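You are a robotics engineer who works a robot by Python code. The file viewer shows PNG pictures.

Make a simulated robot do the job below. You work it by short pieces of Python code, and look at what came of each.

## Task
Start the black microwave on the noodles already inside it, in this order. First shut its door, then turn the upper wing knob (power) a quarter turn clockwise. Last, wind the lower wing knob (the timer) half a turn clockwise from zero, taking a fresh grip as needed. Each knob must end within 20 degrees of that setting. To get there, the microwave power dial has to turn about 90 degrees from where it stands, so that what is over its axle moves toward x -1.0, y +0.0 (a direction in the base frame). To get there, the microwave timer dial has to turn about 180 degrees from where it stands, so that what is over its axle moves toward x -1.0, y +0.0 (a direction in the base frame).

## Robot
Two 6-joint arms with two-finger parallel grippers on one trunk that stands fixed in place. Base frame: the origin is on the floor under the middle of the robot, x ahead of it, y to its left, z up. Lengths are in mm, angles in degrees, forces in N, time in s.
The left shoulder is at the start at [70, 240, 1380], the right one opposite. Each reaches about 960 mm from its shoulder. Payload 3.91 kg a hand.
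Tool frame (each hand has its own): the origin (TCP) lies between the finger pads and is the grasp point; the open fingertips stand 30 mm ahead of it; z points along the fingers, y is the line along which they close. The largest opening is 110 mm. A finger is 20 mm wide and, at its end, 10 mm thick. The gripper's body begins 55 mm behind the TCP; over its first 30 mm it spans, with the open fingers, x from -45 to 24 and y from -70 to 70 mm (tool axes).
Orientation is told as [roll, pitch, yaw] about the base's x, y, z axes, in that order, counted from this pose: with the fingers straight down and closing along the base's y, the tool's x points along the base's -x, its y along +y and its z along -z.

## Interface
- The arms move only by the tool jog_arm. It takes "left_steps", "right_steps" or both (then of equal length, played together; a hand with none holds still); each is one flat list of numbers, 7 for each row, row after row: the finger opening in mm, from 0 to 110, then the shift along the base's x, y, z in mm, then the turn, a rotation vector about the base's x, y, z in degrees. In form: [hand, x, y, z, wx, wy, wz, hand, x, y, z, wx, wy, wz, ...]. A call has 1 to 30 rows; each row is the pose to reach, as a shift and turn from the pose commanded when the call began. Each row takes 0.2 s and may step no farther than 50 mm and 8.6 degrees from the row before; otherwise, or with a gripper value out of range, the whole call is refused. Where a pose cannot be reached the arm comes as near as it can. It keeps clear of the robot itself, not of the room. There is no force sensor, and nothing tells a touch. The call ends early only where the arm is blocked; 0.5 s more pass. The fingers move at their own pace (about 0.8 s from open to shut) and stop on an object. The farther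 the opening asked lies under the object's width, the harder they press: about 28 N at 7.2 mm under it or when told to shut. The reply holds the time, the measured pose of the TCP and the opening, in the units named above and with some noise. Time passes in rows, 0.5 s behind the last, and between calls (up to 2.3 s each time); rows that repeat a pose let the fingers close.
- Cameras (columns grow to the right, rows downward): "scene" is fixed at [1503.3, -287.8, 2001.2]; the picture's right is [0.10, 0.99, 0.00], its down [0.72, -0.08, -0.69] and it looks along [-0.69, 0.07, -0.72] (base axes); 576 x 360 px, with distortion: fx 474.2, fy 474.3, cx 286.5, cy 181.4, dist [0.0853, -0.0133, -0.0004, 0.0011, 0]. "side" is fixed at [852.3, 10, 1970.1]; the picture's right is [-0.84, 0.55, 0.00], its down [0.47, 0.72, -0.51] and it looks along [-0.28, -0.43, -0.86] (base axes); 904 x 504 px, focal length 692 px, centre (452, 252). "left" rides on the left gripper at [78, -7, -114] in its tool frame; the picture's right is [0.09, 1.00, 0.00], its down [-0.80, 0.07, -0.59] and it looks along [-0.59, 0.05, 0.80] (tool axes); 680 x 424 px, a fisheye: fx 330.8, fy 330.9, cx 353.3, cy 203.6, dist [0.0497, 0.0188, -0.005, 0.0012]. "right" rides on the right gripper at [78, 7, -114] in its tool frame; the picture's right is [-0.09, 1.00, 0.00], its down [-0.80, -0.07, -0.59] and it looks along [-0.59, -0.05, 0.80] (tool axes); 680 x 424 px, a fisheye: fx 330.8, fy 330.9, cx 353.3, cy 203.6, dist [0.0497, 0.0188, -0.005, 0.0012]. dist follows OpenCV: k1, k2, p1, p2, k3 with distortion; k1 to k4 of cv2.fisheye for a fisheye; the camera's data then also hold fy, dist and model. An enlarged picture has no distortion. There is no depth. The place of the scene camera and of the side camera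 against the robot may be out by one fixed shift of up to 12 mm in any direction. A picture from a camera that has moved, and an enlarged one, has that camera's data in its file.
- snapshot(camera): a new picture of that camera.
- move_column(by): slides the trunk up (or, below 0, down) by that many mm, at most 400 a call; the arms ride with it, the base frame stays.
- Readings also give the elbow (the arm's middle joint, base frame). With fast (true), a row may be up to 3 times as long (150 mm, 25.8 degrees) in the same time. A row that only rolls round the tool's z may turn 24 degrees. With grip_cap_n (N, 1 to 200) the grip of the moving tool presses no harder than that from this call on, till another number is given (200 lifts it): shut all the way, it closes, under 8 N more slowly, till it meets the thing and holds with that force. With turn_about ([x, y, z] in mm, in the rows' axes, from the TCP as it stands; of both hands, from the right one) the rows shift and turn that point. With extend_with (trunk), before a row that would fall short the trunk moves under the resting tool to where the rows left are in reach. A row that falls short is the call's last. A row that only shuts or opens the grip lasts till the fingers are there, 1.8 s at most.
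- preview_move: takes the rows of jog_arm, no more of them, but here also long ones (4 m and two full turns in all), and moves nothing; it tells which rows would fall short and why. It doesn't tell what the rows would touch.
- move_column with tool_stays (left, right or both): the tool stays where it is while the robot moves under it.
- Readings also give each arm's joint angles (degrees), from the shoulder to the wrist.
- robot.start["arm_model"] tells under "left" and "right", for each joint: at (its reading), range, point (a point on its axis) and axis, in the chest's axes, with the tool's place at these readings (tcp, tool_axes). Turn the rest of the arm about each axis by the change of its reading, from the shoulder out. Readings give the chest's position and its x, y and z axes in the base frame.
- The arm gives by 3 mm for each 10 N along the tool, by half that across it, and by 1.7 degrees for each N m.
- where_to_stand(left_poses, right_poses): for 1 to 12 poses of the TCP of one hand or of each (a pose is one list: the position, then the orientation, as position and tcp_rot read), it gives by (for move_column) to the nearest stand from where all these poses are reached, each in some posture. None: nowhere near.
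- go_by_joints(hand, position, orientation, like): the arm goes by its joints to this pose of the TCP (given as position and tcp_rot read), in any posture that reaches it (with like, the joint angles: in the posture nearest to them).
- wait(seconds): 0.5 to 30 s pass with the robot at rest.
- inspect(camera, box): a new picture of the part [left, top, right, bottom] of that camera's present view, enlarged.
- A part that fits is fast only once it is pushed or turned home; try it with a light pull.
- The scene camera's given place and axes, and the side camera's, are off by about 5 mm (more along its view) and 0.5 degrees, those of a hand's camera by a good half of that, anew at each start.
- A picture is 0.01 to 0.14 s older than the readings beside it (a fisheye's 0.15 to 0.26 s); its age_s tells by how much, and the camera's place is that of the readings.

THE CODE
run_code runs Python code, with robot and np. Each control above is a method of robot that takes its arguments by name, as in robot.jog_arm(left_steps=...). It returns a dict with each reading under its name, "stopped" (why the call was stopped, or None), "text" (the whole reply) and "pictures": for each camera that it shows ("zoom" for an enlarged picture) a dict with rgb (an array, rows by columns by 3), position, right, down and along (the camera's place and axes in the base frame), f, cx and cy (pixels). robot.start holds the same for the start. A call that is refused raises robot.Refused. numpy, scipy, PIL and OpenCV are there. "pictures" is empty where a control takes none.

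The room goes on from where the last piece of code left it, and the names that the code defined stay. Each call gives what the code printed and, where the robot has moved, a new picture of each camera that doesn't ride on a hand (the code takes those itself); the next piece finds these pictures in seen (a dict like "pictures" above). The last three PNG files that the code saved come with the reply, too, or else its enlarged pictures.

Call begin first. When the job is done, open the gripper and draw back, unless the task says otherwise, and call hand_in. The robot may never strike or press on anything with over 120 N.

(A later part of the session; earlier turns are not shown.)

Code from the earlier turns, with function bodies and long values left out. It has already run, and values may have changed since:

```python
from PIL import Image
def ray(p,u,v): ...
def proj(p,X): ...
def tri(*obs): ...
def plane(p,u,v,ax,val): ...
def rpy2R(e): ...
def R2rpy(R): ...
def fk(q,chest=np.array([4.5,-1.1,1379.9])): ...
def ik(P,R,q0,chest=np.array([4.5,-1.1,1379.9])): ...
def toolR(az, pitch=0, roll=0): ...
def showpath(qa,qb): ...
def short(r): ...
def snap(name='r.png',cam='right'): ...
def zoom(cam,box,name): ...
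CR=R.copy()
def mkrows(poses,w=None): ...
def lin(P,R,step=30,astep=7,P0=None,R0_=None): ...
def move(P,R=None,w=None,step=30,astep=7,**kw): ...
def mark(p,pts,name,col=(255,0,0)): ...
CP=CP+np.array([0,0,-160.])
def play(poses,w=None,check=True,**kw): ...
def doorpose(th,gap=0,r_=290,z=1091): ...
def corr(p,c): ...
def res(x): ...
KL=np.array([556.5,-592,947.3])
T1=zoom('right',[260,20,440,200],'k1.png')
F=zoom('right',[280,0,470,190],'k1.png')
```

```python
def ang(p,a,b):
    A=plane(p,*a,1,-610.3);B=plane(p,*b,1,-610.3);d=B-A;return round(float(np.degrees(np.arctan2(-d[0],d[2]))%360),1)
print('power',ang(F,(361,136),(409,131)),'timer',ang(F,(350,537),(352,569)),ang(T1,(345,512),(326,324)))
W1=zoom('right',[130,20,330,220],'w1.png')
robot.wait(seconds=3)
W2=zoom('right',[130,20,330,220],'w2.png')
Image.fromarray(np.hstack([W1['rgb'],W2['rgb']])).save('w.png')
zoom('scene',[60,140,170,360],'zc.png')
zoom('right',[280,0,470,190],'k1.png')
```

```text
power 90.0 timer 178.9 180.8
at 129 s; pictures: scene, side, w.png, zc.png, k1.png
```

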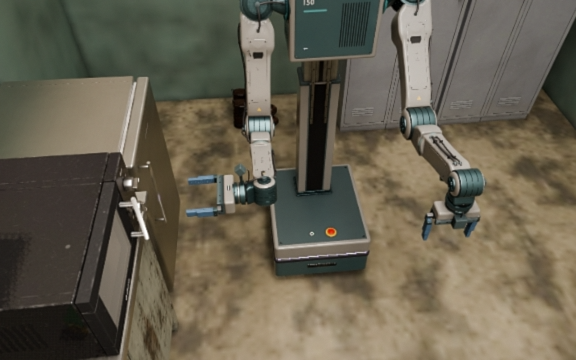

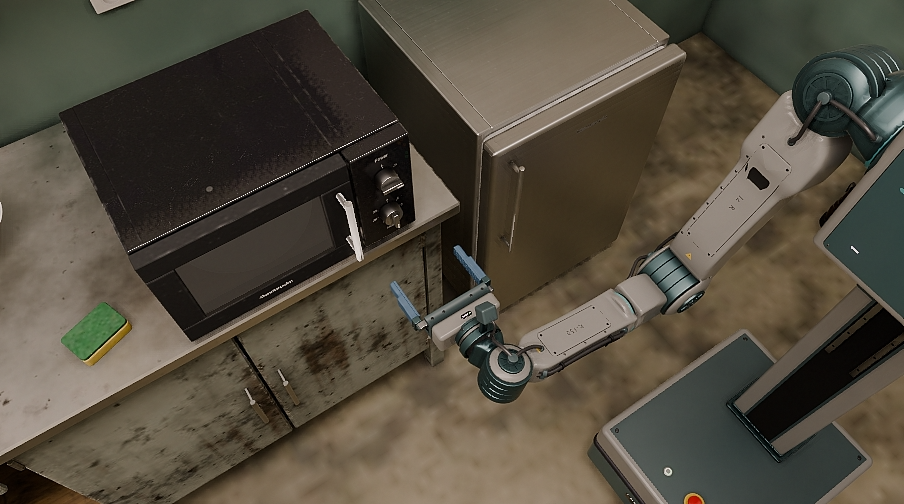

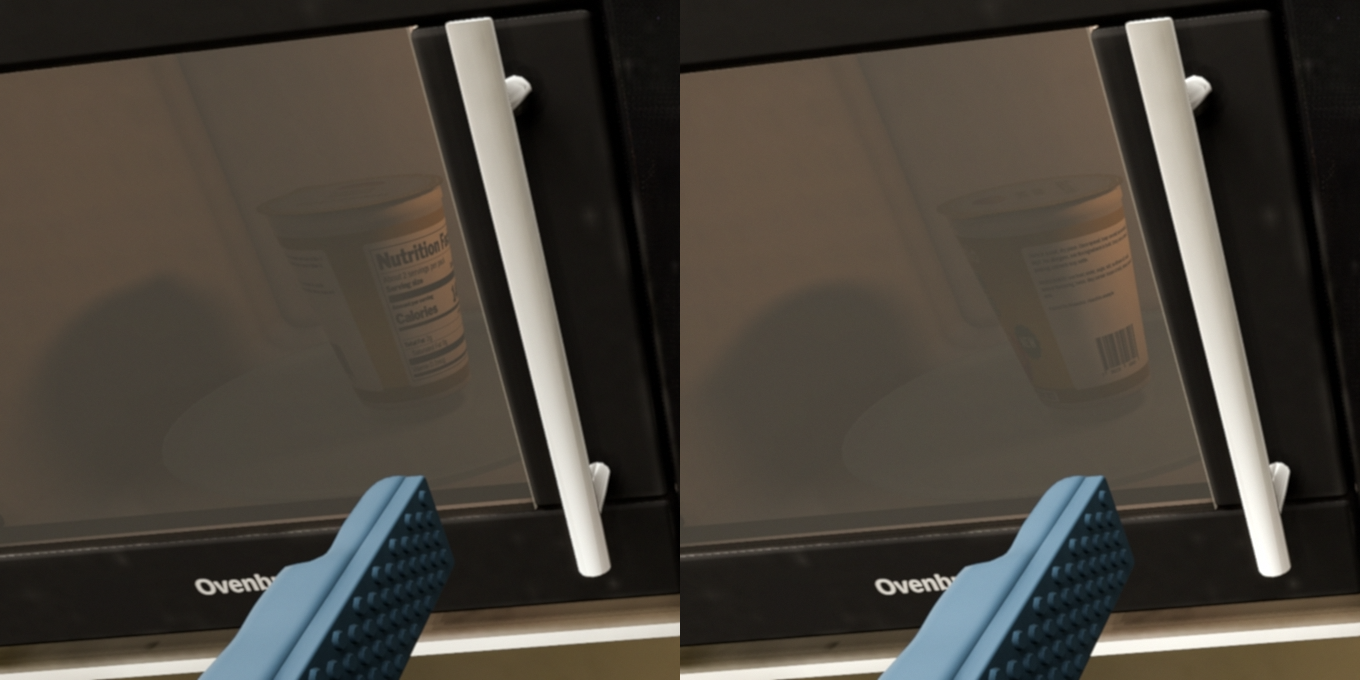

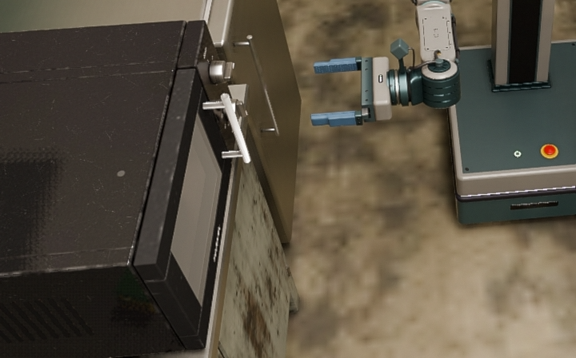

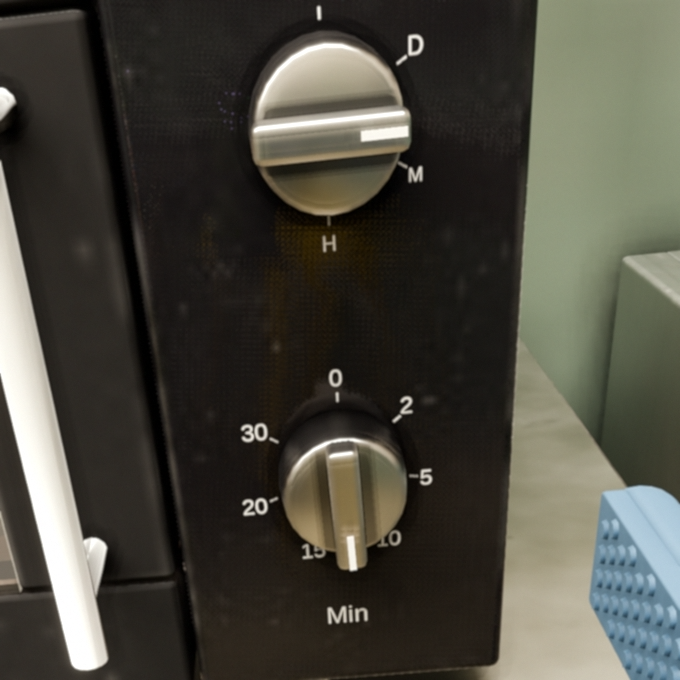

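Request:
hand_in()

```text
Handed in.
```

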